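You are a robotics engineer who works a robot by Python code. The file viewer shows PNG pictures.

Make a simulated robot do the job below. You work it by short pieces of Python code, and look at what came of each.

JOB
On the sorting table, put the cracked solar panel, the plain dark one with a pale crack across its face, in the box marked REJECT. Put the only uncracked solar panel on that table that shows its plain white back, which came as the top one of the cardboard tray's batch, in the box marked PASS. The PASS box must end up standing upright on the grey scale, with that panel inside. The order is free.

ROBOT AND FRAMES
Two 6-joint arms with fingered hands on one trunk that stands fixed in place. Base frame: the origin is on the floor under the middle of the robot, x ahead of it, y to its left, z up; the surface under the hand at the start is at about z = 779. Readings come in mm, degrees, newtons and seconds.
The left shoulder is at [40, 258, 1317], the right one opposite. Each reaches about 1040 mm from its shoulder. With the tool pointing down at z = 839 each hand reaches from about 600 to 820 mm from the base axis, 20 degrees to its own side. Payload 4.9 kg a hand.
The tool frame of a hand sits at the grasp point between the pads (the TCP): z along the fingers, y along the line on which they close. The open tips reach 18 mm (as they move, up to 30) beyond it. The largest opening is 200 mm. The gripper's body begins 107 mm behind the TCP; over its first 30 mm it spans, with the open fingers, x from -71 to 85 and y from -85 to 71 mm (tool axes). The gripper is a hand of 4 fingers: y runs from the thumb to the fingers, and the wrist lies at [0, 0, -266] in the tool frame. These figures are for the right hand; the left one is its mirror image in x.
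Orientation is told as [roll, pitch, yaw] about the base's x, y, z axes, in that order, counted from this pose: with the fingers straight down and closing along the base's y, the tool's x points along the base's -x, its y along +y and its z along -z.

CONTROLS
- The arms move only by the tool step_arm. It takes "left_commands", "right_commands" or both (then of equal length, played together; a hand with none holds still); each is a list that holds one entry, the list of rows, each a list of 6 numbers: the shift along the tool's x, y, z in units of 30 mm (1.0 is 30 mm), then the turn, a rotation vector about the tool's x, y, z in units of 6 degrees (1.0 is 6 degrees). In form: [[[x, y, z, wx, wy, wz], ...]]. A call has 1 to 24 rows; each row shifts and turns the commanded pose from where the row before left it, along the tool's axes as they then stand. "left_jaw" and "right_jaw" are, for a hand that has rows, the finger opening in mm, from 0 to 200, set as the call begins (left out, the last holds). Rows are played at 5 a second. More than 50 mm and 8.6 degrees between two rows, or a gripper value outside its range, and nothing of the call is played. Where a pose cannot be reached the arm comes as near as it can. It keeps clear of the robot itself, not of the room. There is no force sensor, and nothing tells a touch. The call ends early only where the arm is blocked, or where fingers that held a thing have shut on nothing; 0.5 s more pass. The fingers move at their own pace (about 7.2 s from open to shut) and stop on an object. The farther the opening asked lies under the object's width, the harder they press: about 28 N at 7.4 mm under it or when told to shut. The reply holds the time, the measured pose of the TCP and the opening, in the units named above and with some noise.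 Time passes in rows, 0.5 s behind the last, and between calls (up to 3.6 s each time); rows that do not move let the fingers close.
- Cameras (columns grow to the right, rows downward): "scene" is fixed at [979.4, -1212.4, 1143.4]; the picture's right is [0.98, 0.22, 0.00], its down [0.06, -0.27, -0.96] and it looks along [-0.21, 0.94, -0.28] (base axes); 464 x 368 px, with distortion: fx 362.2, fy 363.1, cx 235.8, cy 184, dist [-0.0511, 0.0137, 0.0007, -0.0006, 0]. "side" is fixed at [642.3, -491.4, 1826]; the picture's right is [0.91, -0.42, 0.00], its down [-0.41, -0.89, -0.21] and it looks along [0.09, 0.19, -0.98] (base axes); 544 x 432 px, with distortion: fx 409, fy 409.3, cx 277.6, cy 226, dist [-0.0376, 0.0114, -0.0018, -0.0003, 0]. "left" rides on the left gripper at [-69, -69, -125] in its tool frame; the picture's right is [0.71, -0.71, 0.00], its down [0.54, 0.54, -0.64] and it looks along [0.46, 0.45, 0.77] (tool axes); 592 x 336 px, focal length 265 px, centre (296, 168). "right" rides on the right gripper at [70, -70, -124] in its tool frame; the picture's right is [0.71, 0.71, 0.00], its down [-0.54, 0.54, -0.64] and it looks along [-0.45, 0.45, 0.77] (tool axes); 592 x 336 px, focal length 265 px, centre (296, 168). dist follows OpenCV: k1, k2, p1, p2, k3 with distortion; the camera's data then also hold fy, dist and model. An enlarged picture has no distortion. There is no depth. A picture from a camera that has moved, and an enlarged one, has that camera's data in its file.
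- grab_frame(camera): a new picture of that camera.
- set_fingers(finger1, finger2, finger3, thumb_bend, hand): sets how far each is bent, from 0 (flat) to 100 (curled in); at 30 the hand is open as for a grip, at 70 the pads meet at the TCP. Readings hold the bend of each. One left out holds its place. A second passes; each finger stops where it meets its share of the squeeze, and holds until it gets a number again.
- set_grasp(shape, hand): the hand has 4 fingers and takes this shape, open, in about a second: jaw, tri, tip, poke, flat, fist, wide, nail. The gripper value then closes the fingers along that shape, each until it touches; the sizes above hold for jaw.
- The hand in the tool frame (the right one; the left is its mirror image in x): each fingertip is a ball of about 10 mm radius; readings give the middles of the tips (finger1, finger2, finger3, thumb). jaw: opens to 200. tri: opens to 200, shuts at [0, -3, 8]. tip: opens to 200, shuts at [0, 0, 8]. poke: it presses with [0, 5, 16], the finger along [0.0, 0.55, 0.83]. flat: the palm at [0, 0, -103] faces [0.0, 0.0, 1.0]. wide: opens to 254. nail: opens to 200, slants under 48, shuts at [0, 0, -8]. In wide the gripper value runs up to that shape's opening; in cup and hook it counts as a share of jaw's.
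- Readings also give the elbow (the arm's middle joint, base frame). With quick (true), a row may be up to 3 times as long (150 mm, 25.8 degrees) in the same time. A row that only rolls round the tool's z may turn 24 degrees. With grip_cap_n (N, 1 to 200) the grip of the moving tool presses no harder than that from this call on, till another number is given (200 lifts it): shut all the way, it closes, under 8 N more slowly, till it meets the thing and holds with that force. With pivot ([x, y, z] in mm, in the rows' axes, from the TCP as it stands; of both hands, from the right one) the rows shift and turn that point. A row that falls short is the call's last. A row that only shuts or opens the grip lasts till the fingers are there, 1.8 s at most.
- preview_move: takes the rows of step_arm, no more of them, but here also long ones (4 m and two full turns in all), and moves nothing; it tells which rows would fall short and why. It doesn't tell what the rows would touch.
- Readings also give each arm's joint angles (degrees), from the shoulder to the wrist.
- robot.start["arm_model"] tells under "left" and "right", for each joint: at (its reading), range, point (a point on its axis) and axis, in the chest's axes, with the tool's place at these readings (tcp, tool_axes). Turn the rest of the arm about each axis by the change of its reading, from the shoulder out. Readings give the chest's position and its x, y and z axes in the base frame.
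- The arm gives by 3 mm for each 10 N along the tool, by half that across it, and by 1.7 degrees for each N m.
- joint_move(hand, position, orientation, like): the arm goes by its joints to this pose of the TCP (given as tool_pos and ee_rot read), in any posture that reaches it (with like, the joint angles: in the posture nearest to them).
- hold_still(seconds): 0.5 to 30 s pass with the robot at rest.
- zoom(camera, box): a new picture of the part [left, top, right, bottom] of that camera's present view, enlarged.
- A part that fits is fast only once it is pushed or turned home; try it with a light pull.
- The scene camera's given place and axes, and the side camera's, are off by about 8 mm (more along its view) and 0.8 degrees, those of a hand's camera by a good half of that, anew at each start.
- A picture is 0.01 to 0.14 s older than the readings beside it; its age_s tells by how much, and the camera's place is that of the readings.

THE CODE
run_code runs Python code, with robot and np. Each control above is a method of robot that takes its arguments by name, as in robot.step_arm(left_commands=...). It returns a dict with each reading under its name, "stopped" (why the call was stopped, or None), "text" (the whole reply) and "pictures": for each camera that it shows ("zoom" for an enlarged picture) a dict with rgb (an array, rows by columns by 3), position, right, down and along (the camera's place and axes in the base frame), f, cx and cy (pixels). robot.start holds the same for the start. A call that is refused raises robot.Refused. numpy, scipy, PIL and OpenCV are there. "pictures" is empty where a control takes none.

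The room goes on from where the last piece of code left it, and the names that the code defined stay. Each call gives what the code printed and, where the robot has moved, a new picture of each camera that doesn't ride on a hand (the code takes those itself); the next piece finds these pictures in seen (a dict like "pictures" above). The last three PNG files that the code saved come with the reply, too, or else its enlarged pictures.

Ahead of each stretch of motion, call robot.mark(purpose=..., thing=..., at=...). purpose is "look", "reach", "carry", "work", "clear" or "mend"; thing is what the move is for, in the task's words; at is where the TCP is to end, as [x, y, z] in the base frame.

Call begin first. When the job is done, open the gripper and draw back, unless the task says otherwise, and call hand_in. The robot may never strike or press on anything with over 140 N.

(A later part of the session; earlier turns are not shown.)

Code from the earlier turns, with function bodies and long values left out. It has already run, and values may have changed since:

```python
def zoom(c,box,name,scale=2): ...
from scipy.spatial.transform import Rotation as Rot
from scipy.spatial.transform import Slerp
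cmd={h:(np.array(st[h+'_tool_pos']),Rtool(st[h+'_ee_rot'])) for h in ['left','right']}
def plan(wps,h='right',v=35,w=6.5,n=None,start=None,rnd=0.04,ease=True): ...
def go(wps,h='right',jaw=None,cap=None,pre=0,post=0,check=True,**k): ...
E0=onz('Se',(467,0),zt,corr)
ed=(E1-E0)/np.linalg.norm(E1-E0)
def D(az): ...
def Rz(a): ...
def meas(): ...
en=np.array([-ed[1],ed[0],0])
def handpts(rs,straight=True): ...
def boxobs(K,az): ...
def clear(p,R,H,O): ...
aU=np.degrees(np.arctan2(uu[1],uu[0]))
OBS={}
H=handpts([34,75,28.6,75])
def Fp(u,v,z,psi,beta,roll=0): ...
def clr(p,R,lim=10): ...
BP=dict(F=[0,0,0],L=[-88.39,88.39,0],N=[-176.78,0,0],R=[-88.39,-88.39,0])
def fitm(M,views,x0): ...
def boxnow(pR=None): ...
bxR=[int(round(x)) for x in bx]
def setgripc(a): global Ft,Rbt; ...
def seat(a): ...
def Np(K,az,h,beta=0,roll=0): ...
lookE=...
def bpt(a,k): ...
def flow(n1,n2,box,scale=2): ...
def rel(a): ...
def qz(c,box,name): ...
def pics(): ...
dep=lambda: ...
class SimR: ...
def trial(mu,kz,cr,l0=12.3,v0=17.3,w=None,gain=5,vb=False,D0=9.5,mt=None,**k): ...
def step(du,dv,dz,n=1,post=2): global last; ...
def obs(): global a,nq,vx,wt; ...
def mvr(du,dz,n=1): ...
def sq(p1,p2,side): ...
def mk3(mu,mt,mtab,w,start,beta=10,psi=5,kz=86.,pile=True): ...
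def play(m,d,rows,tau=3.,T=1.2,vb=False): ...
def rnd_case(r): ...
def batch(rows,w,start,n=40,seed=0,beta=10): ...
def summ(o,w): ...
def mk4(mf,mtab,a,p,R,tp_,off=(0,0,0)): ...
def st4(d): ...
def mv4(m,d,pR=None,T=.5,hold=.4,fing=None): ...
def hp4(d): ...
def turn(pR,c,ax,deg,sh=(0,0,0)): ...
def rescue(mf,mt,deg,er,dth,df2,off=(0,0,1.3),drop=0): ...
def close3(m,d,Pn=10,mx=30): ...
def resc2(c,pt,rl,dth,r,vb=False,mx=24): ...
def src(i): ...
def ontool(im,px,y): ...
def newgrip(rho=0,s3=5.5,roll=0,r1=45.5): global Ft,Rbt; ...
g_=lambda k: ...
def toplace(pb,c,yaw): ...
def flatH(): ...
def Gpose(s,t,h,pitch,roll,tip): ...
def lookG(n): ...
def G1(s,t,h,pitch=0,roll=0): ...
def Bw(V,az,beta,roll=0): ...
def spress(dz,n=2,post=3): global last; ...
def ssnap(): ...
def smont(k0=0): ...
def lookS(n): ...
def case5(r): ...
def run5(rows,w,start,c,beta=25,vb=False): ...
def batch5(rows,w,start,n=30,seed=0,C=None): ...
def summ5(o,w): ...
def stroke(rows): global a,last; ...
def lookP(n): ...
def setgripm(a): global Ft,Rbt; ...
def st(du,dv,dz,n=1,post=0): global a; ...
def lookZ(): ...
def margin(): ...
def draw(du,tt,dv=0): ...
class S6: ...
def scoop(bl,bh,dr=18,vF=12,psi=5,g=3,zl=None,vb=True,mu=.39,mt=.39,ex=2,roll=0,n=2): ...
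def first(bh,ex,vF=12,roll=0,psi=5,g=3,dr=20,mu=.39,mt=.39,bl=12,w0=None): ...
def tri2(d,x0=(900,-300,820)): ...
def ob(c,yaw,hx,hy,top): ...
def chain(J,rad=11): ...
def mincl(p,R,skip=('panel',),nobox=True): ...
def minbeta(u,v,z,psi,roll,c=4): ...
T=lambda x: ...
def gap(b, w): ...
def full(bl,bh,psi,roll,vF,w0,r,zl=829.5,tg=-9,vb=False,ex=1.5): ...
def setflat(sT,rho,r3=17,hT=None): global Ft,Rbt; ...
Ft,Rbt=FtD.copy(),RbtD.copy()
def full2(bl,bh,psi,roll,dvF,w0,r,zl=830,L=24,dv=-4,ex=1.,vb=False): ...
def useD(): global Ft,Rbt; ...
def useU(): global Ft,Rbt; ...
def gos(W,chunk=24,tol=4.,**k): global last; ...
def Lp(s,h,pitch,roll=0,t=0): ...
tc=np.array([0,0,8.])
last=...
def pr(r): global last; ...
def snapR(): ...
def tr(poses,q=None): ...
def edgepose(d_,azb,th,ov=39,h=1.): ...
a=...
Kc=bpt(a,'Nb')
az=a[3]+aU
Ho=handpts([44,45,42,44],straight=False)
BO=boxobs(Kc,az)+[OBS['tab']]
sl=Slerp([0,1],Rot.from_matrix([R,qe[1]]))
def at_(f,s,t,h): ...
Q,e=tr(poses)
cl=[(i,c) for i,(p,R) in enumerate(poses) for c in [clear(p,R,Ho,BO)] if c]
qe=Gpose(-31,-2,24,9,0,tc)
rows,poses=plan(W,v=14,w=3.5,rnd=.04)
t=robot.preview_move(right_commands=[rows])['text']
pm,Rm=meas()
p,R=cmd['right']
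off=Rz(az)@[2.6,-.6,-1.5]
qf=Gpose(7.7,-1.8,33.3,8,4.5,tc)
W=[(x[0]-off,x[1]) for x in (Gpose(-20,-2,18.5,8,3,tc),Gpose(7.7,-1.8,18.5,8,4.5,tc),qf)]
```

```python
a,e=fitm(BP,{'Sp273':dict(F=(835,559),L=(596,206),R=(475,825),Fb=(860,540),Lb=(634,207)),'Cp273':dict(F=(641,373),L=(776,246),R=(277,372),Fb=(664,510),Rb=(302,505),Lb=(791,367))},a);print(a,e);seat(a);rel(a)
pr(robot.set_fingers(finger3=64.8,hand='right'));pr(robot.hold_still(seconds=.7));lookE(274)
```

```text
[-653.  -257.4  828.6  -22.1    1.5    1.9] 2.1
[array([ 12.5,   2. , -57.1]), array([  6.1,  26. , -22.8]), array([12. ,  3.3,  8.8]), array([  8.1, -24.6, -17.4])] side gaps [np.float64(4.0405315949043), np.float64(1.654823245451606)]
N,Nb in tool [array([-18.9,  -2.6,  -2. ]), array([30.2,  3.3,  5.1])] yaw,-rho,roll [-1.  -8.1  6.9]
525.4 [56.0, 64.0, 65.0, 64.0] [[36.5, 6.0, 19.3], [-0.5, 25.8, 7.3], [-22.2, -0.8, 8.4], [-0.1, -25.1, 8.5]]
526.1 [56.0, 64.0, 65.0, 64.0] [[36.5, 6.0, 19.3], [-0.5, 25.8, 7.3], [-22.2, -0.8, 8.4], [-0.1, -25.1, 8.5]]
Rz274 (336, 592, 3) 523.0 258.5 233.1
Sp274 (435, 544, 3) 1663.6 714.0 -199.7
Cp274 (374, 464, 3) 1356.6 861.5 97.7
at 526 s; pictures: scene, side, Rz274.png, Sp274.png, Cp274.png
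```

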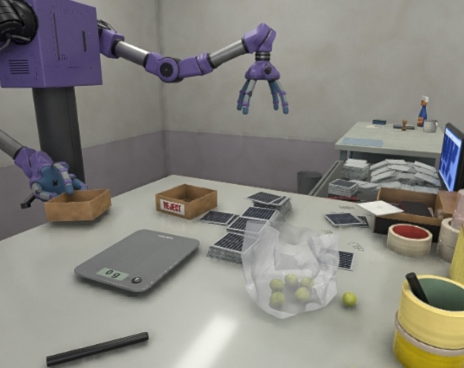

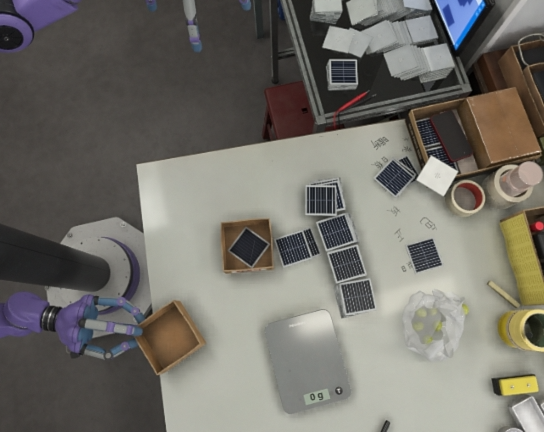

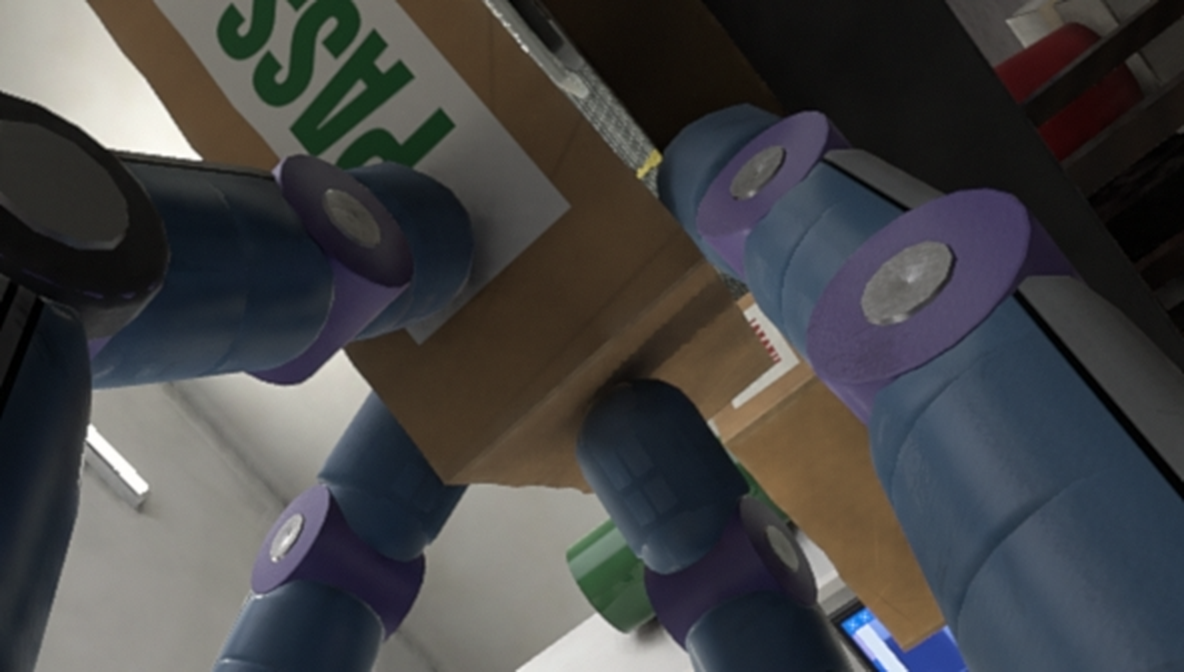

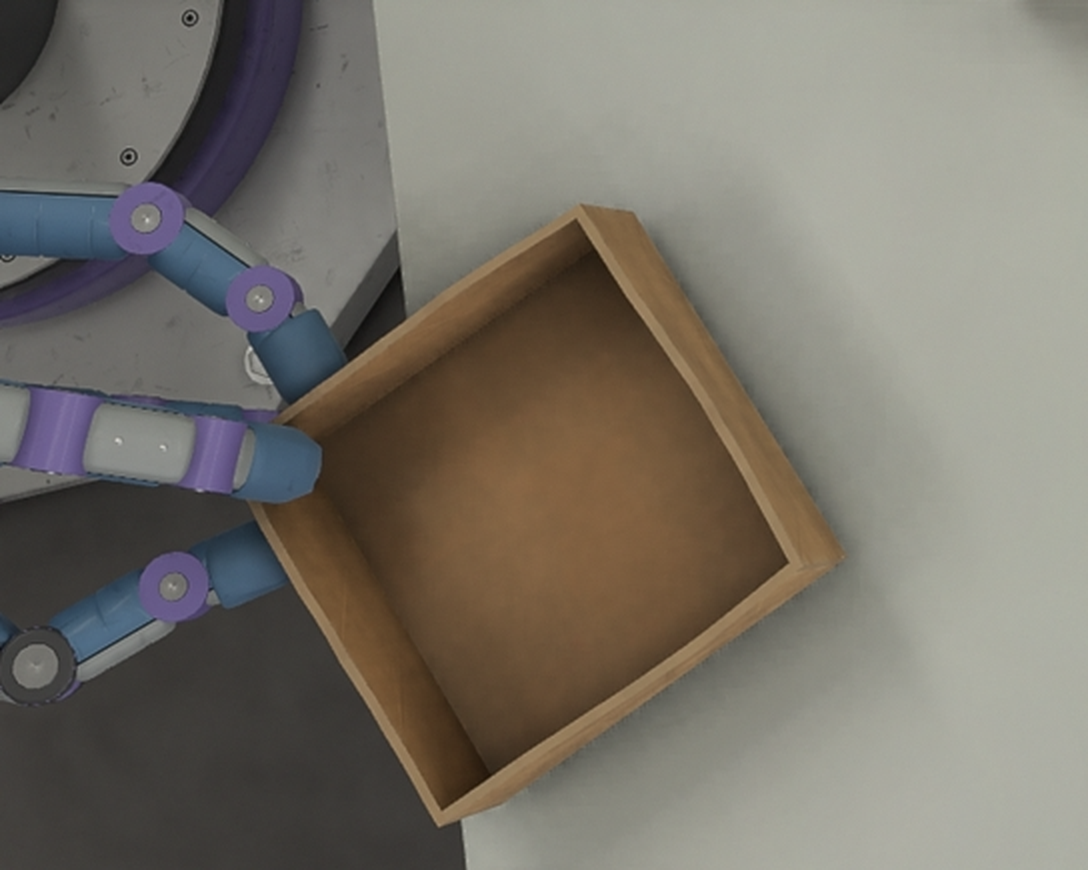

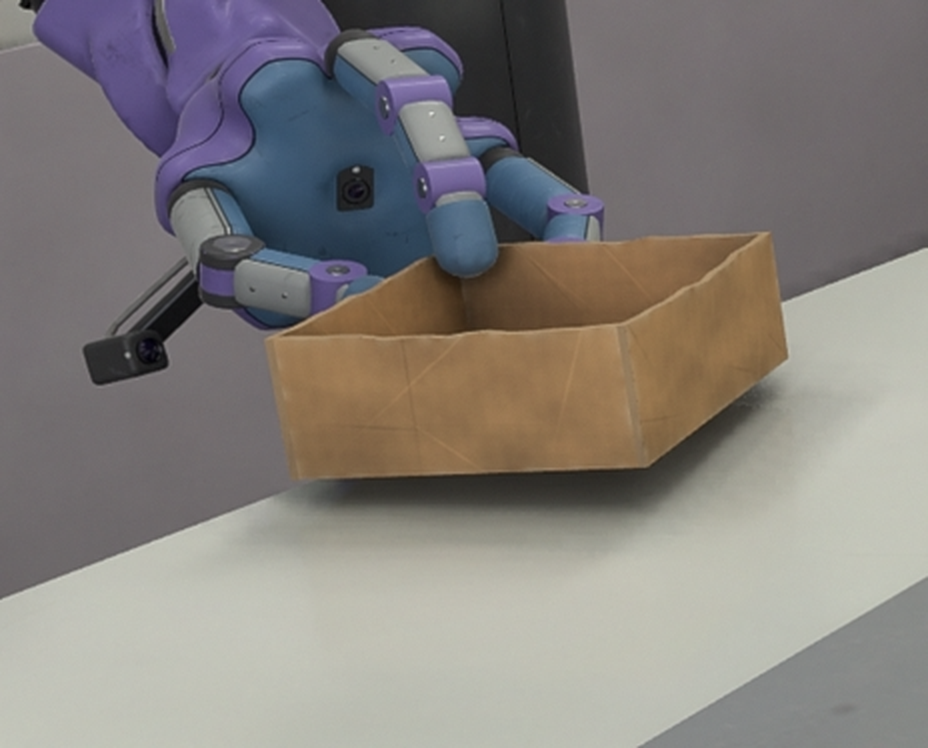

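```python
a,e=fitm(BP,{'Sp274':dict(F=(801,569),L=(581,203),R=(439,828),Fb=(846,558),Lb=(632,212),Rb=(500,806)),'Cp274':dict(F=(620,324),L=(770,232),R=(265,339),Fb=(646,466),Rb=(294,479),Lb=(789,358))},a);print(a,e);seat(a);rel(a)
print({k:bpt(a,k)[2].round(1) for k in ('Nb','Fb','Lb','Rb')})
def handflat(rs):
    H.update(handpts([36.5,*rs],straight=False));H['f1']=chain([(57,0,-107),(46,3,-44),(39.5,5,-3),(36.5,6,19.3)])
handflat([25.8,22.2,25.1]);setgripm(a);print(Ft,np.linalg.norm(Ft+[0,0,265.8]))
def scan(c=5):
    for psi in (8,10,12,14,16):
        o=[]
        for u,v,z in ((-3,16,832),(-27,12,831),(-3,16,850),(-27,12,850)):
            m_=minbeta(u,v,z,psi,0,c);o.append((m_,list(clr(*Fp(u,v,z,psi,m_[0],0),c+3)) if m_ else None))
        print(psi,[(x[0],[k for k in x[1] if 'box' not in k] if x[1] else None) for x in o])
scan()
```

```text
[-659.5 -257.5  845.3  -23.6   -4.7    0.4] 3.8
[array([ 12.4,   2. , -57.6]), array([  8.7,  24.9, -20.6]), array([16.4,  0.5,  2.3]), array([ 12.4, -25.8, -17. ])] side gaps [np.float64(1.4528140516102912), np.float64(-0.5305085103150038)]
N,Nb in tool [array([-16. ,  -0.3,  -6.9]), array([32.3,  4. ,  5.4])] yaw,-rho,roll [ -3.  -14.    5.6]
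{'Nb': np.float64(781.0), 'Fb': np.float64(795.5), 'Lb': np.float64(788.9), 'Rb': np.float64(787.6)}
[-58.7  -9.3 164.4] 434.29513156754837
8 [((14.0, 771), ['s1/f1']), ((17.0, 748), ['s1/f1']), ((9.5, 768), ['s1/f1']), ((11.5, 744), ['s1/f1'])]
10 [((13.5, 772), ['s1/f1']), ((16.5, 749), ['s1/f1']), ((8.5, 770), ['s1/f1']), ((11.0, 745), ['s1/f1'])]
12 [((15.0, 773), []), ((14.0, 752), ['s1/f1']), ((8.0, 773), []), ((9.0, 750), ['s1/f1'])]
14 [(None, None), ((13.0, 755), ['s2/f1']), ((9.5, 773), []), ((7.5, 755), ['s2/f1'])]
16 [(None, None), ((13.0, 758), ['s2/f1']), ((12.0, 773), []), ((7.5, 758), ['s2/f1'])]
at 526 s; pictures: none, as the robot has not moved
```

```python
pr(robot.set_fingers(finger2=65.1,hand='right'));zoom('right',bxR,'Rz275a')
p,R=cmd['right'];W=[(p+[2,-1,30],R),(p+[0,0,52]+14*D(az),R)]
robot.mark(purpose='carry',thing='PASS box, under the white-backed panel',at=[float(x) for x in Fp(-3,16,832,10.5,14,0)[0]])
go(W,v=12,post=1);lookE(275);print(flow('Rz274','Rz275',(210,10,450,140)),flow('Rz275a','Rz275',(210,10,450,140)))
```

```text
527.0 [56.0, 66.0, 62.0, 63.0] [[35.0, 5.2, 18.5], [0.8, 19.6, 8.0], [-29.3, 1.4, 8.7], [-0.1, -25.1, 8.5]]
Rz275a (336, 592, 3) 523.0 258.5 233.1
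t 528.8 stop None pos [313.4, -376.9, 864.6] rot [-28.4, -79.4, -4.6] gap 32.7 bend [56.0, 67.0, 63.0, 63.0]
  q [-58.3, -8.8, 0.0, 125.3, -108.8, -34.9, 34.6] tips [[35.0, 5.2, 18.5], [1.2, 19.0, 7.1], [-27.7, 1.0, 7.4], [-0.1, -25.1, 8.5]]
  cmd [ 309.  -374.6  866.3] [-29.2 -80.8  -4.3]
   ["right joints allow a turn about the tool's z of: [130.0, -200.0]"]
Rz275 (336, 592, 3) 523.0 258.5 233.1
Sp275 (435, 544, 3) 1663.6 714.0 -199.7
Cp275 (374, 464, 3) 1356.6 861.5 97.7
(array([-4.3, 22.1]), 0.281) (array([ 1.5, -0.9]), 0.996)
at 529 s; pictures: scene, side, Rz275.png, Sp275.png, Cp275.png
```

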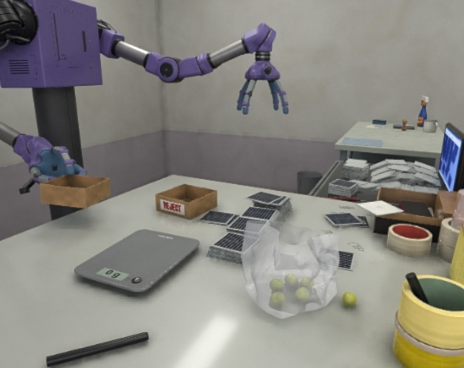

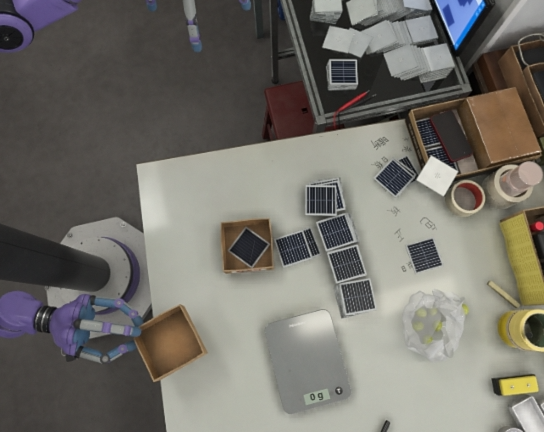

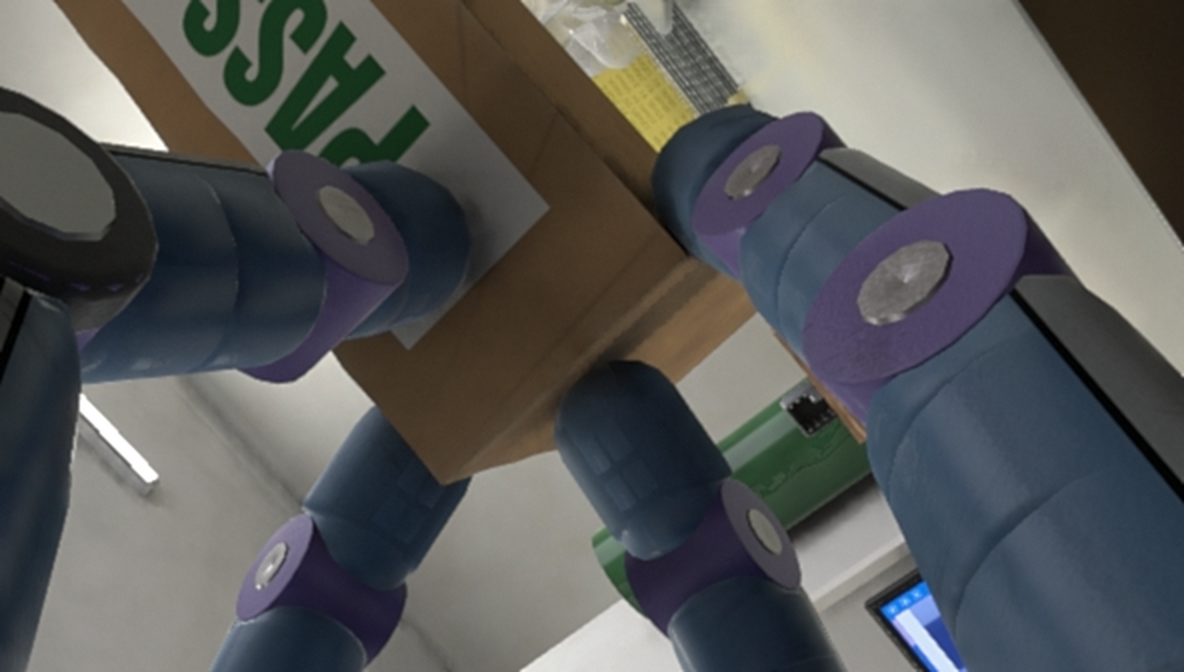

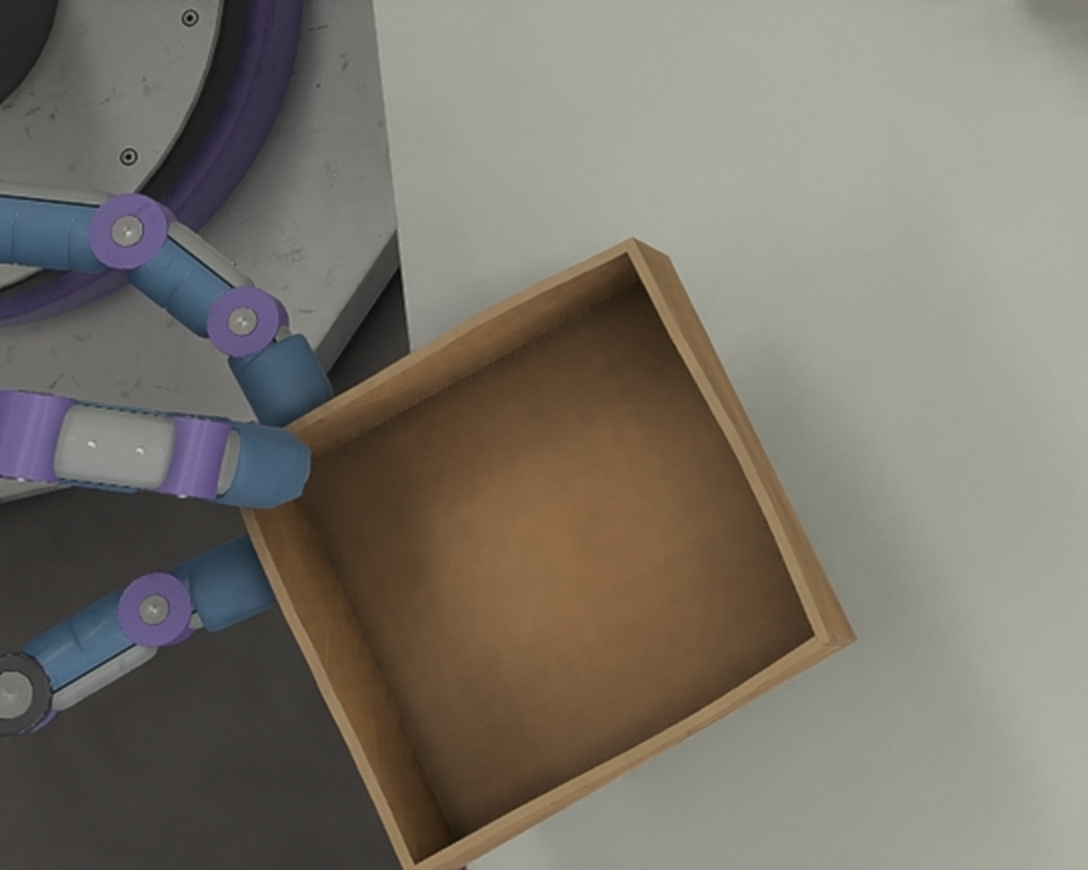

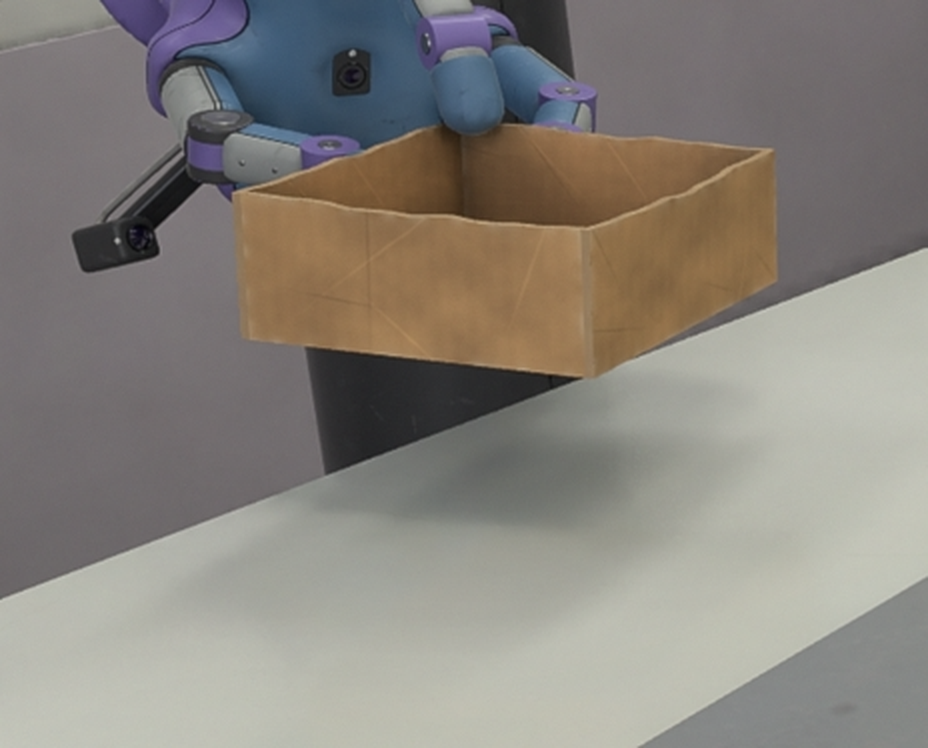

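```python
a,e=fitm(BP,{'Sp275':dict(F=(829,643),L=(633,237),Fb=(857,639),Lb=(667,257)),'Cp275':dict(F=(587,230),L=(775,149),R=(232,192),Fb=(593,378),Rb=(245,339),Lb=(778,278))},boxnow());print(a,e);seat(a);rel(a)
print({k:bpt(a,k)[2].round(1) for k in ('Nb','Fb','Lb','Rb')},(E0-bpt(a,'Nb'))@en);handflat([19,27.7,25.1]);setgripm(a);print(Ft,np.linalg.norm(Ft+[0,0,265.8]));scan()
```

```text
[-648.  -277.4  885.5  -29.1   -0.1   -4.4] 2.9
[array([ 13.2,   4.7, -58.3]), array([  5.1,  17.9, -23.3]), array([12.3,  1. ,  5.4]), array([ 12.9, -25.5, -21.8])] side gaps [np.float64(-0.9788491090966538), np.float64(-1.0795473056322678)]
N,Nb in tool [array([-20.5,   1.8,  -3.9]), array([28.9,  2.3,  3.7])] yaw,-rho,roll [-8.2 -8.6  1.9]
{'Nb': np.float64(835.4), 'Fb': np.float64(835.7), 'Lb': np.float64(828.7), 'Rb': np.float64(842.4)} 24.365120250262084
[-47.  -23.2 169.1] 438.00453023616626
8 [((16.0, 772), ['s1/f1']), ((18.5, 748), ['s1/f1']), ((11.5, 770), ['s1/f1', 's3/cam']), ((13.0, 746), ['s1/f1'])]
10 [((17.5, 773), []), ((18.0, 751), ['s1/f1']), ((11.5, 772), ['s3/cam']), ((12.5, 749), ['s1/f1'])]
12 [(None, None), ((16.0, 756), ['s1/f1']), ((13.0, 773), []), ((11.5, 754), ['s1/f1', 's3/cam'])]
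14 [(None, None), ((15.0, 761), ['s2/f1', 's3/cam']), ((16.5, 773), []), ((11.5, 758), ['s3/cam'])]
16 [(None, None), ((15.0, 766), ['s2/f1', 's3/cam']), (None, None), ((11.5, 763), ['s3/cam'])]
at 529 s; pictures: none, as the robot has not moved
```

```python
setgripc(a);az=-36;Kn=E0+ed*203-en*38;Kn[2]=778.4
W=[Np(Kn+2*D(az),az-2,30,0,-2),Np(Kn,az,3.5,1,0)];rows,poses=plan(W,v=12,w=2);Q,e=tr(poses);print(Q[-1],e,[(i,c) for i,(p,R) in enumerate(poses) for c in [clr(p,R,8)] if c])
robot.mark(purpose='mend',thing='PASS box, seat its corner anew',at=[float(x) for x in W[-1][0]])
go(W,v=12,w=2)
pr(robot.set_fingers(finger3=59.5,finger2=62.3,thumb_bend=62.3,hand='right'));pr(robot.hold_still(seconds=.5));lookE(276)
```

```text
Ft [-42.5 -20.8 175.3]
[ -57.5   -2.9    0.   115.8 -118.8  -39.6   57. ] 1.955057596478894e-12 [(5, {'tab/box': 5.2}), (6, {'tab/box': 0.5})]
t 530.6 stop None pos [300.3, -374.8, 811.9] rot [-2.8, -80.2, -25.2] gap 32.7 bend [56.0, 67.0, 63.0, 63.0]
  q [-57.4, -1.9, 0.0, 116.7, -115.4, -38.0, 53.0] tips [[35.0, 5.2, 18.5], [1.2, 19.0, 7.1], [-27.7, 1.0, 7.4], [-0.1, -25.1, 8.5]]
  cmd [ 295.4 -371.3  812.7] [  0.6 -81.5 -29. ]
   ["right joints allow a turn about the tool's z of: [120.0, -220.0]"]
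531.6 [56.0, 63.0, 59.0, 62.0] [[36.2, 5.2, 19.4], [1.3, 29.4, 7.2], [-35.8, 1.7, 8.3], [-0.4, -27.6, 8.7]]
532.1 [56.0, 63.0, 60.0, 62.0] [[35.0, 5.3, 19.3], [1.3, 29.4, 7.2], [-35.8, 1.7, 8.3], [-0.4, -27.6, 8.7]]
Rz276 (336, 592, 3) 523.0 258.5 233.1
Sp276 (435, 544, 3) 1663.6 714.0 -199.7
Cp276 (374, 464, 3) 1356.6 861.5 97.7
at 532 s; pictures: scene, side, Rz276.png, Sp276.png, Cp276.png
```

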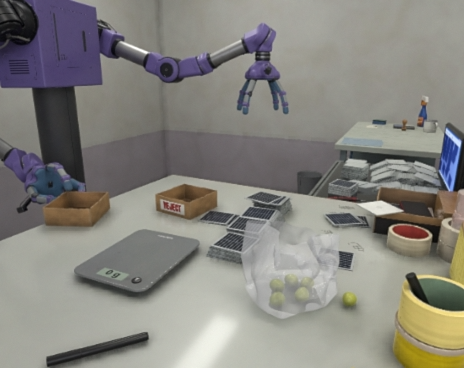

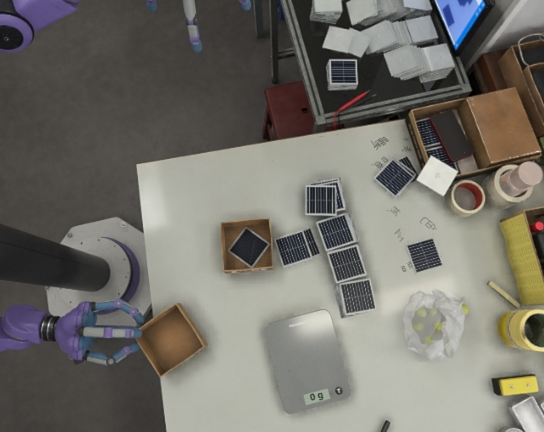

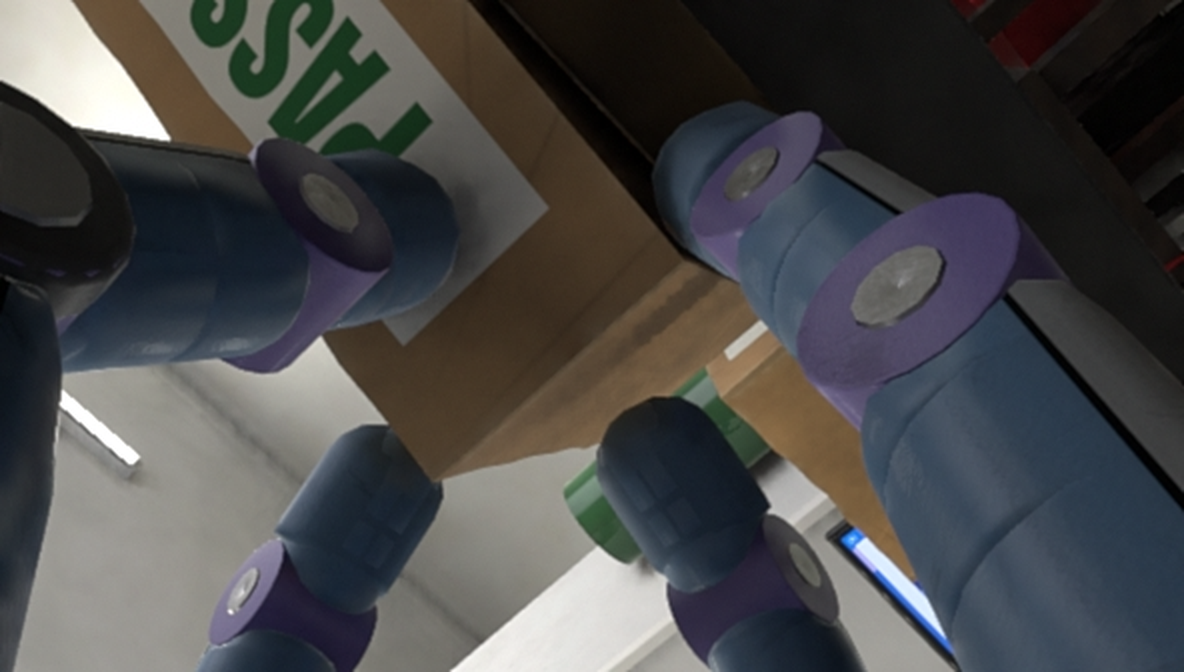

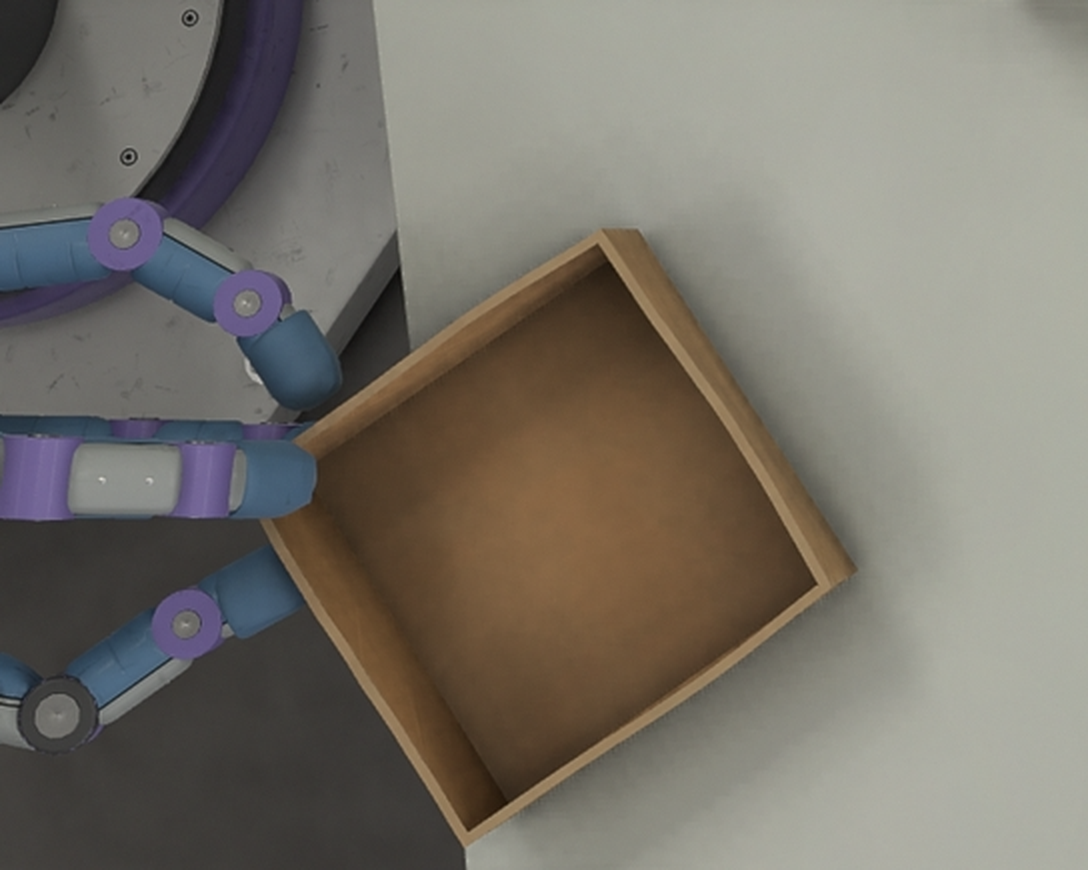

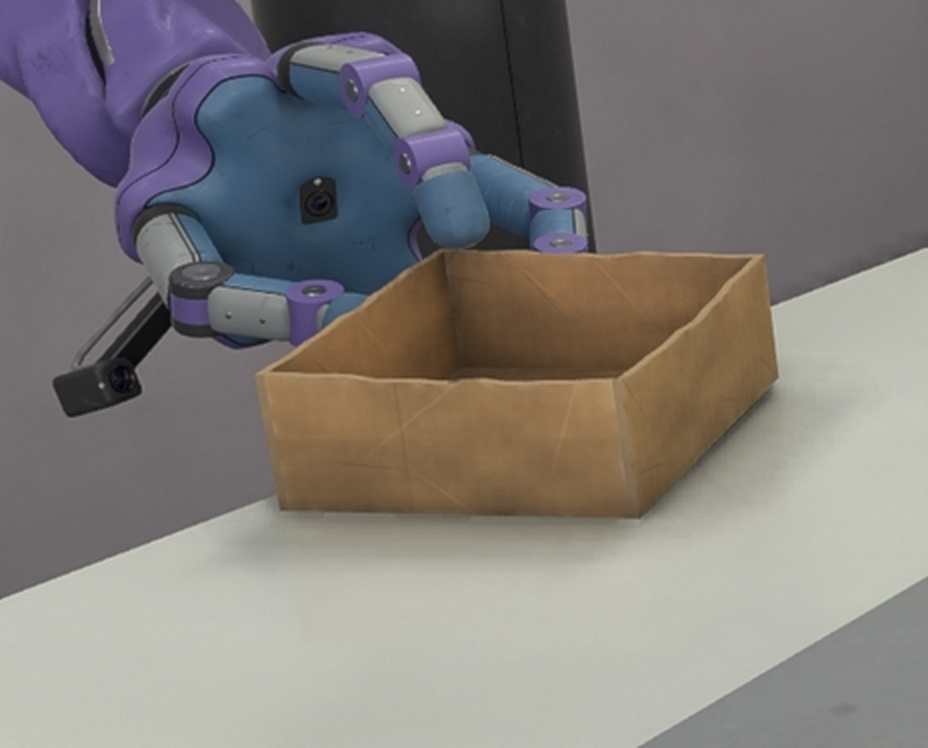

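```python
a,e=fitm(BP,{'Sp276':dict(F=(832,588),L=(602,229),R=(466,847),Fb=(859,569),Lb=(639,230)),'Cp276':dict(F=(615,379),L=(764,254),R=(256,374),N=(443,249),Fb=(639,518),Rb=(280,510),Lb=(779,376))},a);print(a,e);seat(a);rel(a)
Kc=bpt(a,'Nb');print(Kc,(E0-Kc)@en);Kc[2]=778.4;az=a[3]+aU-3.5
pm,Rm=meas();p,R=cmd['right'];off=(pm+Rm@tc)-(p+R@tc);print('off',off@Rz(az),(pm+Rm@tc-Kc)@Rz(az),az);off=Rz(az)@[3.6,-.2,-.8]
W=[(p+[0,0,-7],R)]+[(x[0]-off,x[1]) for x in (Gpose(8.3,-1.8,24,7.5,4.5,tc),Gpose(8.3,-1.8,33.5,7.5,4.5,tc))]
rows,poses=plan(W,v=5,w=2.5,rnd=.02);t=robot.preview_move(right_commands=[rows])['text'];print(t)
if 'every row' in t and e<4:
    go(W,v=5,w=2.5,rnd=.02);pr(robot.set_fingers(finger3=61,finger2=64,thumb_bend=64,hand='right'));print((meas()[0]+meas()[1]@tc-Kc)@Rz(az));lookE(277)
```

```text
[-655.5 -265.4  828.7  -23.6    1.1    1.5] 4.0
[array([ 14.4,   4.7, -57.9]), array([  4.6,  29. , -23.7]), array([14.7,  3.8, 13.8]), array([ 13.5, -27.2, -20.1])] side gaps [np.float64(7.290434590925965), np.float64(-0.27844409430674055)]
N,Nb in tool [array([-19.8,   0.3,  -4.4]), array([29.6,  2.2,  3.4])] yaw,-rho,roll [-7.3 -8.6  3.3]
[ 299.4 -372.2  782.1] 38.08342755426558
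off [ 5.7  0.3 -1. ] [ 9.8 -0.1 32.1] -38.66172450215171
every row is in reach
right fingertips at the last pose, as now bent (base frame): [[311.0, -381.0, 775.0], [322.0, -355.0, 808.0], [313.0, -378.0, 847.0], [288.0, -401.0, 814.0]]
at 532 s; pictures: scene, side
```

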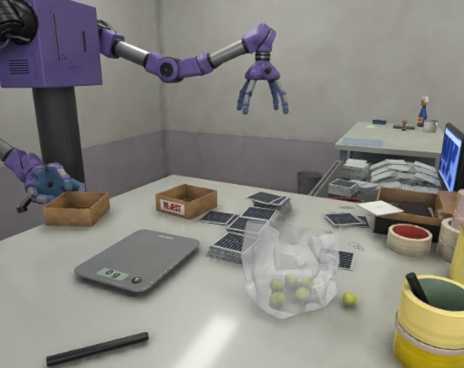

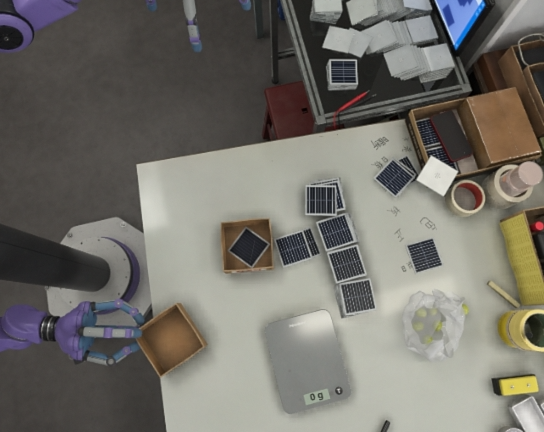

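```python
off=Rz(az)@[4.2,0,-.8]
W=[(p+[0,0,-7],R)]+[(x[0]-off,x[1]) for x in (Gpose(8.3,-2.4,24,7.5,4.5,tc),Gpose(8.3,-2.4,33.5,7.5,4.5,tc))]
go(W,v=5,w=2.5,rnd=.02);x=(meas()[0]+meas()[1]@tc-Kc)@Rz(az);print(x)
if abs(x[0]-8.5)<1.5: pr(robot.set_fingers(finger3=61,finger2=63.8,thumb_bend=64,hand='right'))
lookE(277)
```

```text
t 534.6 stop None pos [298.2, -373.9, 813.8] rot [-28.7, -79.6, -9.4] gap 35.7 bend [56.0, 62.0, 59.0, 62.0]
  q [-54.4, -11.7, 0.0, 115.6, -113.4, -42.5, 43.7] tips [[35.0, 5.3, 19.3], [-0.3, 28.8, 8.3], [-36.9, 0.0, 7.6], [0.8, -30.5, 9.4]]
  cmd [ 294.9 -371.7  813.7] [-30.8 -81.3  -7.6]
   ["right joints allow a turn about the tool's z of: [120.0, -210.0]"]
[ 8.1 -2.  34.1]
535.4 [56.0, 63.0, 61.0, 64.0] [[35.0, 5.3, 19.3], [0.2, 27.9, 8.3], [-31.7, -0.2, 7.5], [0.2, -25.0, 8.2]]
Rz277 (336, 592, 3) 523.0 258.5 233.1
Sp277 (435, 544, 3) 1663.6 714.0 -199.7
Cp277 (374, 464, 3) 1356.6 861.5 97.7
at 535 s; pictures: scene, side, Rz277.png, Sp277.png, Cp277.png
```

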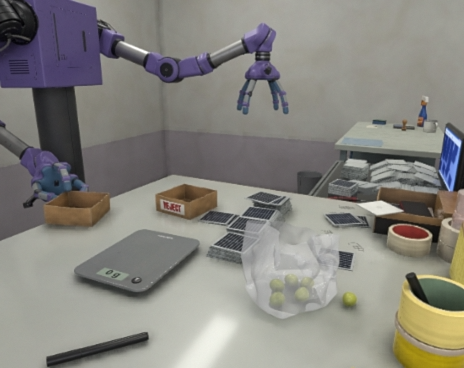

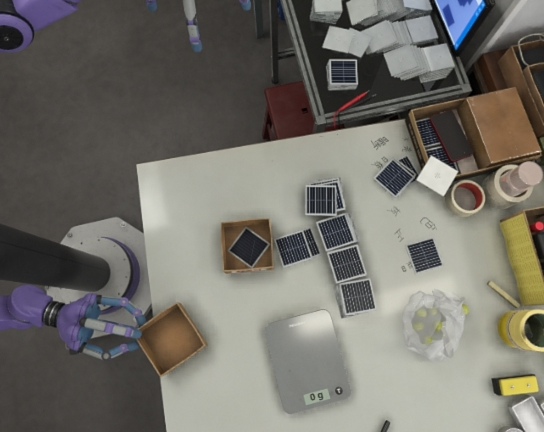

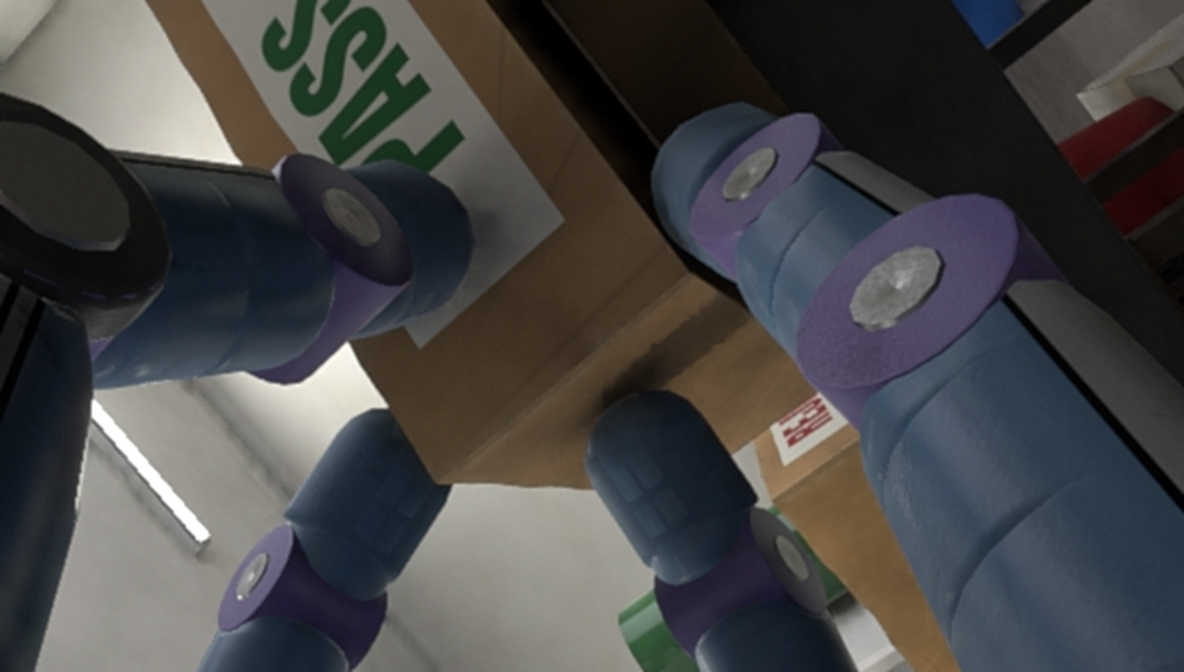

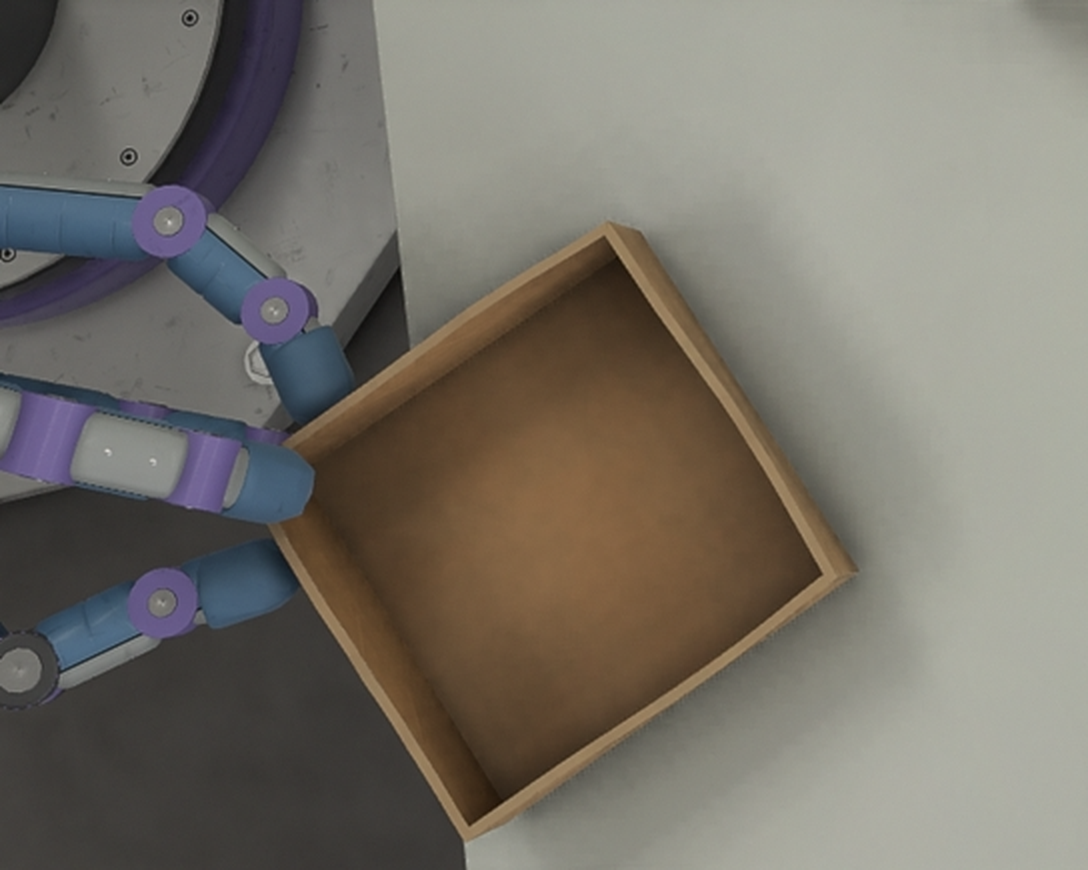

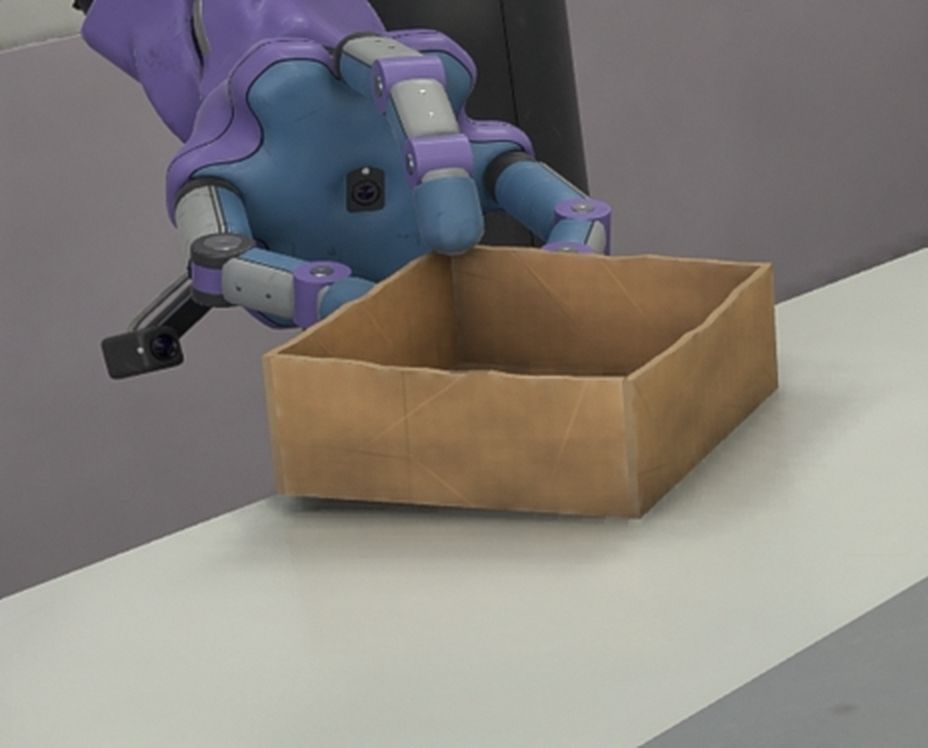

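```python
a,e=fitm(BP,{'Sp277':dict(F=(837,577),L=(608,221),R=(466,842),Fb=(860,570),Lb=(640,231)),'Cp277':dict(F=(625,378),L=(773,263),R=(263,354),Fb=(640,518),Rb=(279,494),Lb=(779,388))},a);print(a,e);seat(a);rel(a)
pr(robot.set_fingers(finger3=64.8,hand='right'));pr(robot.hold_still(seconds=.7));lookE(278)
```

```text
[-653.5 -262.8  828.6  -23.2    1.8   -2. ] 4.6
[array([ 13.8,   0.6, -58. ]), array([  8.6,  25.3, -23.2]), array([10.6, -1.4,  9.9]), array([  5.9, -27.5, -20.6])] side gaps [np.float64(1.780204652968667), np.float64(5.302271405341587)]
N,Nb in tool [array([-20.6,   1.1,  -1.7]), array([28.9,  3.6,  4.6])] yaw,-rho,roll [ 2.9 -7.5  2.5]
536.5 [55.0, 63.0, 66.0, 64.0] [[38.6, 4.3, 19.4], [0.2, 27.9, 8.3], [-19.8, -0.6, 7.6], [0.2, -25.0, 8.2]]
537.2 [55.0, 63.0, 66.0, 64.0] [[37.4, 5.3, 20.5], [0.2, 27.9, 8.3], [-21.0, -0.1, 6.4], [0.2, -25.0, 8.2]]
Rz278 (336, 592, 3) 523.0 258.5 233.1
Sp278 (435, 544, 3) 1663.6 714.0 -199.7
Cp278 (374, 464, 3) 1356.6 861.5 97.7
at 537 s; pictures: scene, side, Rz278.png, Sp278.png, Cp278.png
```

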